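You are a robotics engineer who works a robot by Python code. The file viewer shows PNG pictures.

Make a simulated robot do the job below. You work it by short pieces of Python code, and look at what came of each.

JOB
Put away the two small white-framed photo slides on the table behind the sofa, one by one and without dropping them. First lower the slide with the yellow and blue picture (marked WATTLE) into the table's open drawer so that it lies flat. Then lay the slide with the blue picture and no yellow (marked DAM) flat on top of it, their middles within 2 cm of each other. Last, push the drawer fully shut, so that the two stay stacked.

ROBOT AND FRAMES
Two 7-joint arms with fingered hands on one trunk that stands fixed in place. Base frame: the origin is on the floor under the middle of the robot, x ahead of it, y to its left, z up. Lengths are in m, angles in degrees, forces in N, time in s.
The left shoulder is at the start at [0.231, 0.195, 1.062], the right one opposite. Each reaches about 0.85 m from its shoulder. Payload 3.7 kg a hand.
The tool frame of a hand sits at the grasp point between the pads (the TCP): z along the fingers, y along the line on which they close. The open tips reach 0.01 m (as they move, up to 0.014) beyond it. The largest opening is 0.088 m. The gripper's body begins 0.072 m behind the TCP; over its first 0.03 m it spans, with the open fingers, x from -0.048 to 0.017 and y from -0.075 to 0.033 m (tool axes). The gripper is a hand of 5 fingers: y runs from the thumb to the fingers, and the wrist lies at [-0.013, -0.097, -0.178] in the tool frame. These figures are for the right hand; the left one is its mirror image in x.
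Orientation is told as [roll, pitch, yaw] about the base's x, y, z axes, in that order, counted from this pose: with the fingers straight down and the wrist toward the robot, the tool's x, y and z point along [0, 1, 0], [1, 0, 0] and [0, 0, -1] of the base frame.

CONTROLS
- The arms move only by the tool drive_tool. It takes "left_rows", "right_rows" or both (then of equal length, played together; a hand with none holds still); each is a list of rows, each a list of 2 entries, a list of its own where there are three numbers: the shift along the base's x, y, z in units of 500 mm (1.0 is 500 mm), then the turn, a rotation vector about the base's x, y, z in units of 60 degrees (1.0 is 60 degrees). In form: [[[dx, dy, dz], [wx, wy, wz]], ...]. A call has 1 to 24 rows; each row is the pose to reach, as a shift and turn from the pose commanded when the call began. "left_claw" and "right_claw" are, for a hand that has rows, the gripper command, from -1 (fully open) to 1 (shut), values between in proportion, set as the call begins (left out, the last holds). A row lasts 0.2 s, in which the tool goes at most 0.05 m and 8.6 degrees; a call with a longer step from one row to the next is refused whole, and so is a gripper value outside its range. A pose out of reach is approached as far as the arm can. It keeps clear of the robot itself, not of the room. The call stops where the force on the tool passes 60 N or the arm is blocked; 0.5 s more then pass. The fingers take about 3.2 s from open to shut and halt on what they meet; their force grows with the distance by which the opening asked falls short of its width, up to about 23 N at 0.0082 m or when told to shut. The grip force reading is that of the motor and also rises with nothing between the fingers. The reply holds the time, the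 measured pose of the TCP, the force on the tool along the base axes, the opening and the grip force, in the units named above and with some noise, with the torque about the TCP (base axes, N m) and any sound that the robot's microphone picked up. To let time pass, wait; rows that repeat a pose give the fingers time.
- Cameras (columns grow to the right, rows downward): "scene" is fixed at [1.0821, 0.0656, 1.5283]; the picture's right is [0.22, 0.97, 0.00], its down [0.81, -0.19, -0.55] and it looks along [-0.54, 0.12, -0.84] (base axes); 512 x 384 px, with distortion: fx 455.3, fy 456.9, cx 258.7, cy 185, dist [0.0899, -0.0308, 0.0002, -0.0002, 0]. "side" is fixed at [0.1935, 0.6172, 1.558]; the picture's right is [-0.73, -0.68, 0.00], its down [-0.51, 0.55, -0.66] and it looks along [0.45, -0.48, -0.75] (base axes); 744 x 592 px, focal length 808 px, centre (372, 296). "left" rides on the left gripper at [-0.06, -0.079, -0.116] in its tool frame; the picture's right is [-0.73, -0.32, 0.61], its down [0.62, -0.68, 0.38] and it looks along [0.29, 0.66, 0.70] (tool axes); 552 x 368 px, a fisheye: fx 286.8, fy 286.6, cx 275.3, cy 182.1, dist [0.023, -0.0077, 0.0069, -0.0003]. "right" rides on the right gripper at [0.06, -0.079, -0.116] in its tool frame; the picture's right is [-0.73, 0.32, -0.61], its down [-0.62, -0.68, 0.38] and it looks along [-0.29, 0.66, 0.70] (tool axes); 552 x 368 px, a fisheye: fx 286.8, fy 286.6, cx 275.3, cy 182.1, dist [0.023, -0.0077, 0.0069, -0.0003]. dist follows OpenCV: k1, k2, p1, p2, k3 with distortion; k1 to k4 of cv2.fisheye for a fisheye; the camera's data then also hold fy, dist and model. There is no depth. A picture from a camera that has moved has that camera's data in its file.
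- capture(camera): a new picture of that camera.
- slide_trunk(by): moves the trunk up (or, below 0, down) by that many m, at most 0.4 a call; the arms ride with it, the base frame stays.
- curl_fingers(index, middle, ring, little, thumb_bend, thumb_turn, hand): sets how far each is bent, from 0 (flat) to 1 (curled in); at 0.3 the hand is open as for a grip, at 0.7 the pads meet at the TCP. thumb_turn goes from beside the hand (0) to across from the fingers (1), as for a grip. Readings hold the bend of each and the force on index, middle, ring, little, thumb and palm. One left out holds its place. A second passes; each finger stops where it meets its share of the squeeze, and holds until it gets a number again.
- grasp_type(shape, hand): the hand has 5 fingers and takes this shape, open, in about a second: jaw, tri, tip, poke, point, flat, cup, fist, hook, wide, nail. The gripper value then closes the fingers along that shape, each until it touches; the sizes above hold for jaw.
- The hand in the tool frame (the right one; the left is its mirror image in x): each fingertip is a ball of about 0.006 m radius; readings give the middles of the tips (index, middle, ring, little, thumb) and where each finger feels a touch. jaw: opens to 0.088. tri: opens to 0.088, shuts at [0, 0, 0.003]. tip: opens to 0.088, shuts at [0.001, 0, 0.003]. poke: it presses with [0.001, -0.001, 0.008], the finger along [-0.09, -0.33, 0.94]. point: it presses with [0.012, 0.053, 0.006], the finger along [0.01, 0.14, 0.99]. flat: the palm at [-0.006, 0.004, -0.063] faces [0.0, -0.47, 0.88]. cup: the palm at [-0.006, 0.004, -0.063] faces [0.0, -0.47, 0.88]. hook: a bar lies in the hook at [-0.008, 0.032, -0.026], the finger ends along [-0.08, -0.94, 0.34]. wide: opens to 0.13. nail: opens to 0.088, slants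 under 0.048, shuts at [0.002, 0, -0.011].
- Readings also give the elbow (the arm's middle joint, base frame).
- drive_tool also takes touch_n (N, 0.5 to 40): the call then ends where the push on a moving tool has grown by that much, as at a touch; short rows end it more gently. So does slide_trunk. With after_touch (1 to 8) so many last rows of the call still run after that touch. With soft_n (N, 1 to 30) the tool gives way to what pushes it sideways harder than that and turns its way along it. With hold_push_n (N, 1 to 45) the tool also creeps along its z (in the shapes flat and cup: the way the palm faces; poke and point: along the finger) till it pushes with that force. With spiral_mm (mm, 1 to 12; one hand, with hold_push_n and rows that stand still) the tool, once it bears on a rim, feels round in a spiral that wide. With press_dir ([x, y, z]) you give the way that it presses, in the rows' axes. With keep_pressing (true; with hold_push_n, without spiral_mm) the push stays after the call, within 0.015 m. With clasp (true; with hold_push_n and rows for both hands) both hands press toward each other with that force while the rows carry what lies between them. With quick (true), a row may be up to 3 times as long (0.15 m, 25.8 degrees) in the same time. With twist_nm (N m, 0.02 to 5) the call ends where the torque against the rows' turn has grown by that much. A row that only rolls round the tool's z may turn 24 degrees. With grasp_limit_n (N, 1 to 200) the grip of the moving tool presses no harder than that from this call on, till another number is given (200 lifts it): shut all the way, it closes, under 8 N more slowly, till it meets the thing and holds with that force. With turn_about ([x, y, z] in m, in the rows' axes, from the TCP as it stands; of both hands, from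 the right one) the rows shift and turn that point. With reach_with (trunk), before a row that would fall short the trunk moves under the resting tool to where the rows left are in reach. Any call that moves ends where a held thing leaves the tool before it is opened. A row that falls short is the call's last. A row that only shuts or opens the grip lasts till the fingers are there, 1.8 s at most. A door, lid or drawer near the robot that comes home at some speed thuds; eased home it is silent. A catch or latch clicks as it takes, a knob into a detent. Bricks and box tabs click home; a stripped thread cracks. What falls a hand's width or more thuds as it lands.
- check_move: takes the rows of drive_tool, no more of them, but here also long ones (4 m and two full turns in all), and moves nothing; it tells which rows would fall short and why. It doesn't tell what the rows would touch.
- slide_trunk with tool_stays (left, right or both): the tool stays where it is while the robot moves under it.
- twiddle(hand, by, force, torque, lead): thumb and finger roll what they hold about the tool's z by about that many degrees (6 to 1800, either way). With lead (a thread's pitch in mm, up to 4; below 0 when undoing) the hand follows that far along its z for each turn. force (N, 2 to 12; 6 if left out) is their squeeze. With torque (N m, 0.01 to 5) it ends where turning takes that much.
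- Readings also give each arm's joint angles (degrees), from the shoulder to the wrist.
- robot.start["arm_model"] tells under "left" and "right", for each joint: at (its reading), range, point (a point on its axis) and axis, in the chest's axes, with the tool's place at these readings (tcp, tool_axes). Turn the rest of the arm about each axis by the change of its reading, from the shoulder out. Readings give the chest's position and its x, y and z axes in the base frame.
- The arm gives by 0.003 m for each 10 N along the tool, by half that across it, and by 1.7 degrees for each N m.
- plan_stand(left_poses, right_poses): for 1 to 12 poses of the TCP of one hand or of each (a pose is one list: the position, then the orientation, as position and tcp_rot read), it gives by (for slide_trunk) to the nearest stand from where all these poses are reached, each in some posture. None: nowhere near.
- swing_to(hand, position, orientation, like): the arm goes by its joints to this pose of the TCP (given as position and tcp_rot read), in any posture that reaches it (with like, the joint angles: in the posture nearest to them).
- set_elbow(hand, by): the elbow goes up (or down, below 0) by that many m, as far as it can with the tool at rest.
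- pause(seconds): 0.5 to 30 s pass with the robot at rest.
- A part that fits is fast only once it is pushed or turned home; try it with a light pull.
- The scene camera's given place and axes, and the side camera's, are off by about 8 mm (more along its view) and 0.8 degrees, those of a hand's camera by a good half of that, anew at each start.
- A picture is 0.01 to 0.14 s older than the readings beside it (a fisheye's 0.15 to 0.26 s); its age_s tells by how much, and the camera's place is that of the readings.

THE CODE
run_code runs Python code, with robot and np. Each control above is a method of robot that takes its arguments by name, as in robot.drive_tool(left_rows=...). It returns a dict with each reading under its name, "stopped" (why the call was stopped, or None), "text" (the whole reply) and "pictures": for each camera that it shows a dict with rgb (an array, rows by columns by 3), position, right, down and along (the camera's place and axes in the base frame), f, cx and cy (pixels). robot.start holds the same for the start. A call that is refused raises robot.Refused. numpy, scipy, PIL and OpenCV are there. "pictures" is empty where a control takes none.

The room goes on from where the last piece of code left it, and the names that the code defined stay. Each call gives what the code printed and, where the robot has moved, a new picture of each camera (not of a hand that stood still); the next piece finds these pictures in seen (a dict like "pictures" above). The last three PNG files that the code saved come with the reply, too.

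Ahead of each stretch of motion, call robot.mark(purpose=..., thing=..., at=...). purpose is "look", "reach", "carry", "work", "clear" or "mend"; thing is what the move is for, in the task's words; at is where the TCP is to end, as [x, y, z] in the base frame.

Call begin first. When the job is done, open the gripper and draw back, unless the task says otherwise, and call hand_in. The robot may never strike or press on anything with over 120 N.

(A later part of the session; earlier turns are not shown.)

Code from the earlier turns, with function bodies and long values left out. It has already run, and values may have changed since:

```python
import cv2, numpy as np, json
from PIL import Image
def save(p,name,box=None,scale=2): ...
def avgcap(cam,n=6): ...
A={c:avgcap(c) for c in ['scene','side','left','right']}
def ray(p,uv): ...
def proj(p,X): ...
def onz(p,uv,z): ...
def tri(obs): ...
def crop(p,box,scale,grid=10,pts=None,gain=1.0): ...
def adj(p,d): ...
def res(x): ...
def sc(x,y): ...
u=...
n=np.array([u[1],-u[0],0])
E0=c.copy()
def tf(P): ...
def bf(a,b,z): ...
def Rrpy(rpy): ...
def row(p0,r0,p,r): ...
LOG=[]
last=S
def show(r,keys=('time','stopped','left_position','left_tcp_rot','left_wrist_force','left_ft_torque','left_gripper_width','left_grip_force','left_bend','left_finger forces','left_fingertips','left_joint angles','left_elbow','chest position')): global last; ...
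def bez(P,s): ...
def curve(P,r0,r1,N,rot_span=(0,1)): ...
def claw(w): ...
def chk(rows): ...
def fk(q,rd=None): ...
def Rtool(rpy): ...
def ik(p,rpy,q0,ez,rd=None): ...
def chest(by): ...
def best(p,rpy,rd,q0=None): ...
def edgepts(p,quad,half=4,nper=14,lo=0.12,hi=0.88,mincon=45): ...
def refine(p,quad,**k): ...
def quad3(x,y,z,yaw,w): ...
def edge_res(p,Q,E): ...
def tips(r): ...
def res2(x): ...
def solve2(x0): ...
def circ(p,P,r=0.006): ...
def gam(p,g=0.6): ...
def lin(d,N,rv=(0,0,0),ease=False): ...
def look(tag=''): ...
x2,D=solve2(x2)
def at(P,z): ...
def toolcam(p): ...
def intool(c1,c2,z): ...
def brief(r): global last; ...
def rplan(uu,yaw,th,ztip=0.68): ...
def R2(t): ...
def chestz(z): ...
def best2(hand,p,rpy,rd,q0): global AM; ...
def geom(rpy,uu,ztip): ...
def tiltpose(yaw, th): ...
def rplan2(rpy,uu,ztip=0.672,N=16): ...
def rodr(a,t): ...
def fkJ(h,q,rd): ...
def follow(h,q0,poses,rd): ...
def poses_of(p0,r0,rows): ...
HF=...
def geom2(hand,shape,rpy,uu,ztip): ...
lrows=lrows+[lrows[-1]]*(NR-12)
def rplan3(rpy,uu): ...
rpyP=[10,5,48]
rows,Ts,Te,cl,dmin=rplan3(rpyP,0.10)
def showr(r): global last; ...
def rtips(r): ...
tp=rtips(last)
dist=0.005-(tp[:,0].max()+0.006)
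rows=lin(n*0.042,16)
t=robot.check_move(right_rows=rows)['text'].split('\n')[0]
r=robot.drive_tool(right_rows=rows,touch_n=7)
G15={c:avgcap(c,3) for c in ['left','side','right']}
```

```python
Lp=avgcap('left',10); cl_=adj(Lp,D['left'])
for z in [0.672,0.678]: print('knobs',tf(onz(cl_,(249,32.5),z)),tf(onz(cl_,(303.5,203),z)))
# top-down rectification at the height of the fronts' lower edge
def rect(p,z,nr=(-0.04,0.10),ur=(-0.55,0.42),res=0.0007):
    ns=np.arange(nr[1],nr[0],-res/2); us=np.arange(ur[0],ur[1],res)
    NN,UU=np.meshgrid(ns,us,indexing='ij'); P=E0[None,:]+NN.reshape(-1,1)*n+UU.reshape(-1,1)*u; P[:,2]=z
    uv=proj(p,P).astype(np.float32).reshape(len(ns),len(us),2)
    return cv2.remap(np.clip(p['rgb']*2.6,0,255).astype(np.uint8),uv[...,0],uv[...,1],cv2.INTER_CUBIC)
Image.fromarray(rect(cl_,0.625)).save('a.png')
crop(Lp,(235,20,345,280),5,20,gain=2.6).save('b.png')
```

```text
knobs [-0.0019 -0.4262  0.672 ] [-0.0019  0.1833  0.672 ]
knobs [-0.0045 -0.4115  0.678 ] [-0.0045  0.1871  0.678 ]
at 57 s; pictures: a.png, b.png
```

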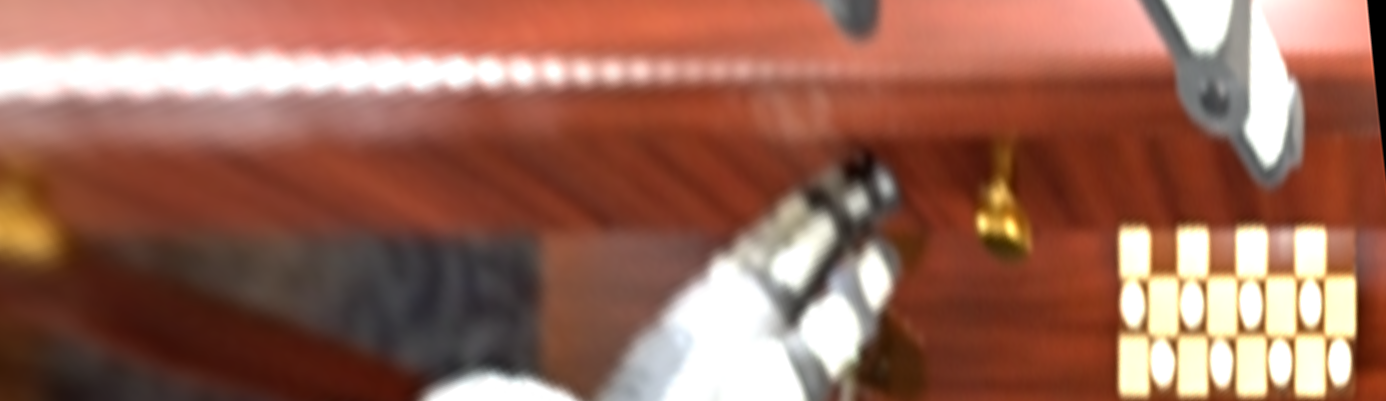

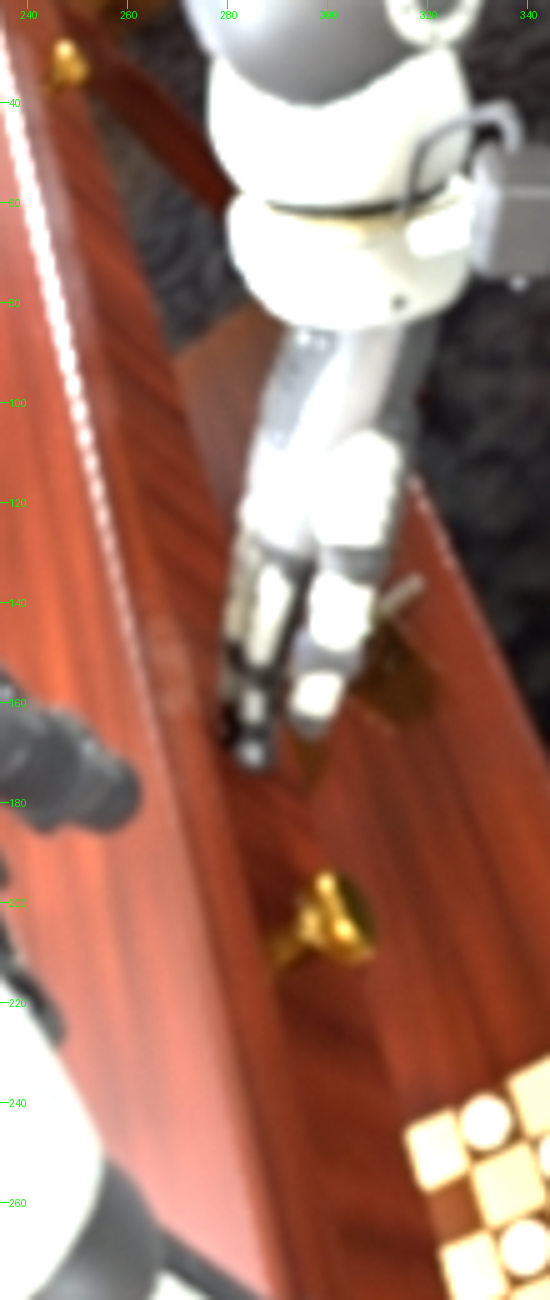

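```python
p0=np.array(last['right_position']); T=p0-0.15*n+[0,0,0.05]
rows,_=curve([p0,p0-0.08*n,T],[0,0,0],[0,0,0],8)
t=robot.check_move(right_rows=rows)['text'].split('\n')[0];print(t)
robot.mark(purpose='clear',thing="the table's drawer",at=[float(v) for v in T])
r=robot.drive_tool(right_rows=rows); showr(r)
Lp=avgcap('left',8); cl_=adj(Lp,D['left'])
Image.fromarray(rect(cl_,0.625)).save('a.png')
Sc=avgcap('scene',4)
Image.fromarray(np.clip(abs(Sc['rgb']-A['scene']['rgb'])*4,0,255).astype(np.uint8)).resize((1024,768)).save('b.png')
```

```text
every row is in reach
time: 59.0
left_position: [0.4734, 0.3442, 0.8853]
right_position: [0.5249, 0.0805, 0.7201]
right_tcp_rot: [9.9, 4.8, 48.0]
right_wrist_force: [-0.5, -0.1, 0.0]
right_ft_torque: [-0.01, 0.01, 0.01]
right_gripper_width: 0.0804
right_grip_force: 0.1
right_shape: flat
right_bend: [0.0, 0.0, 0.0, 0.01, 0.7, 0.0]
right_finger forces: [0.0, 0.0, 0.1, 0.0, 0.0, 0.0]
right_fingertips: [[0.0098, 0.0815, -0.021], [-0.0091, 0.0886, -0.0155], [-0.027, 0.0818, -0.0208], [-0.0457, 0.0638, -0.03], [0.0343, 0.0476, -0.0402]]
right_joint angles: [95.5, 24.3, -103.1, 109.1, -138.6, 48.3, -124.0]
right_elbow: [0.4805, -0.3068, 0.9848]
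right joints allow a turn about the tool's z of: [330.0, -30.0]
trunk travel left (down, up): [-0.14, 0.276]
at 59 s; pictures: scene, right, side, a.png, b.png
```

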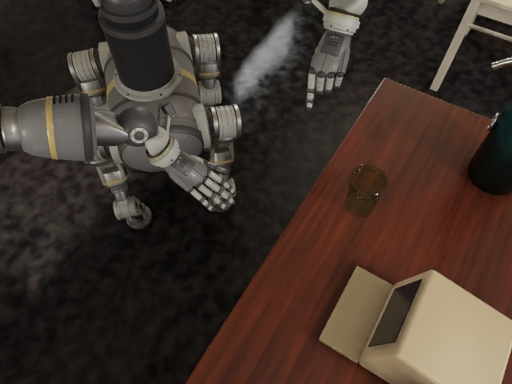

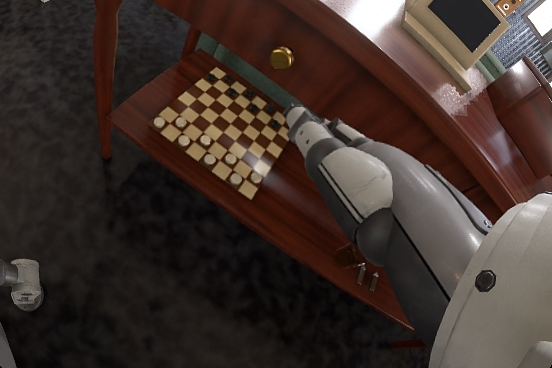

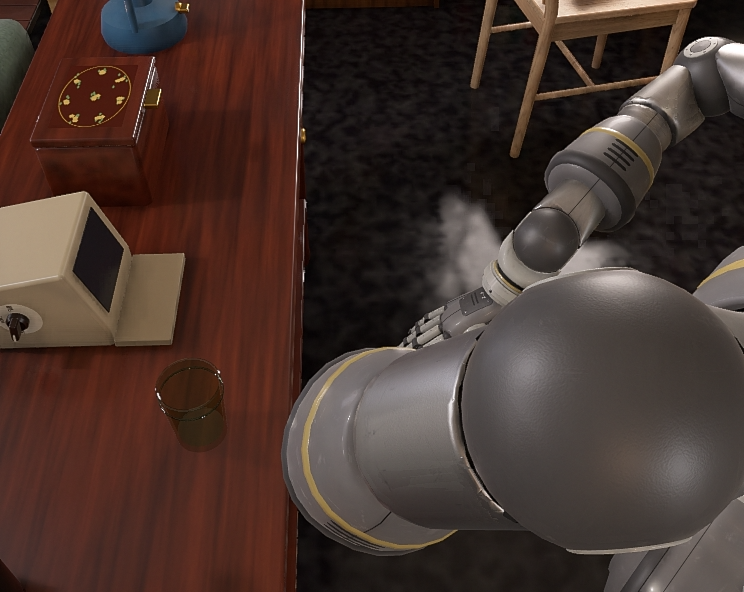

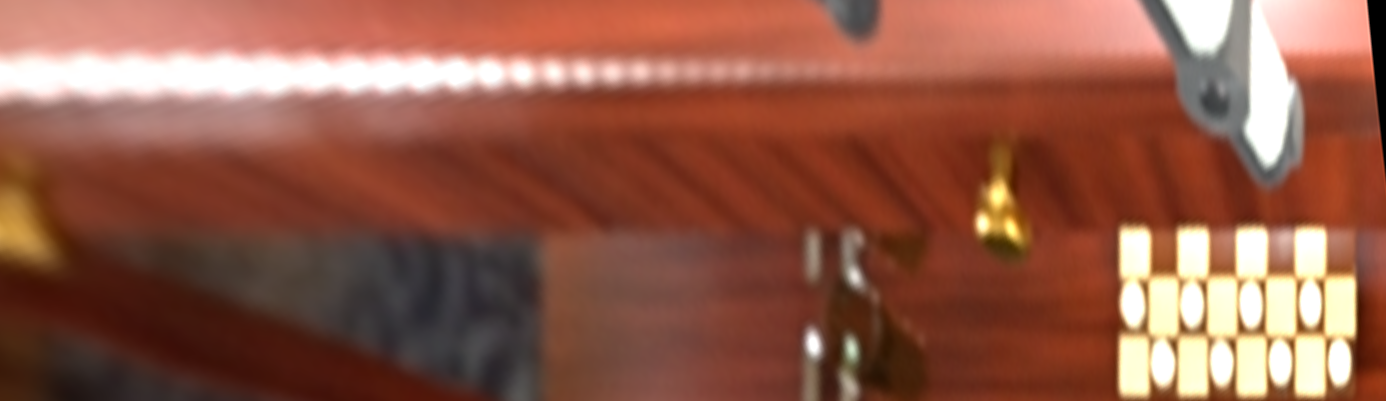

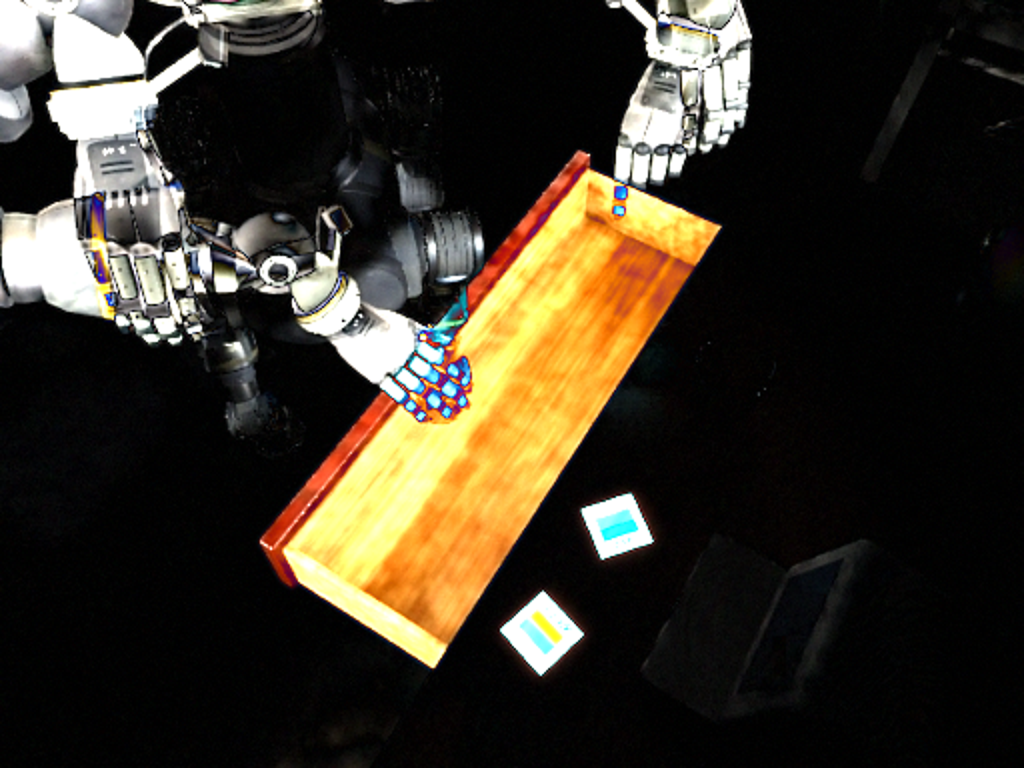

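Request:
hand_in()

```text
Handed in.
```

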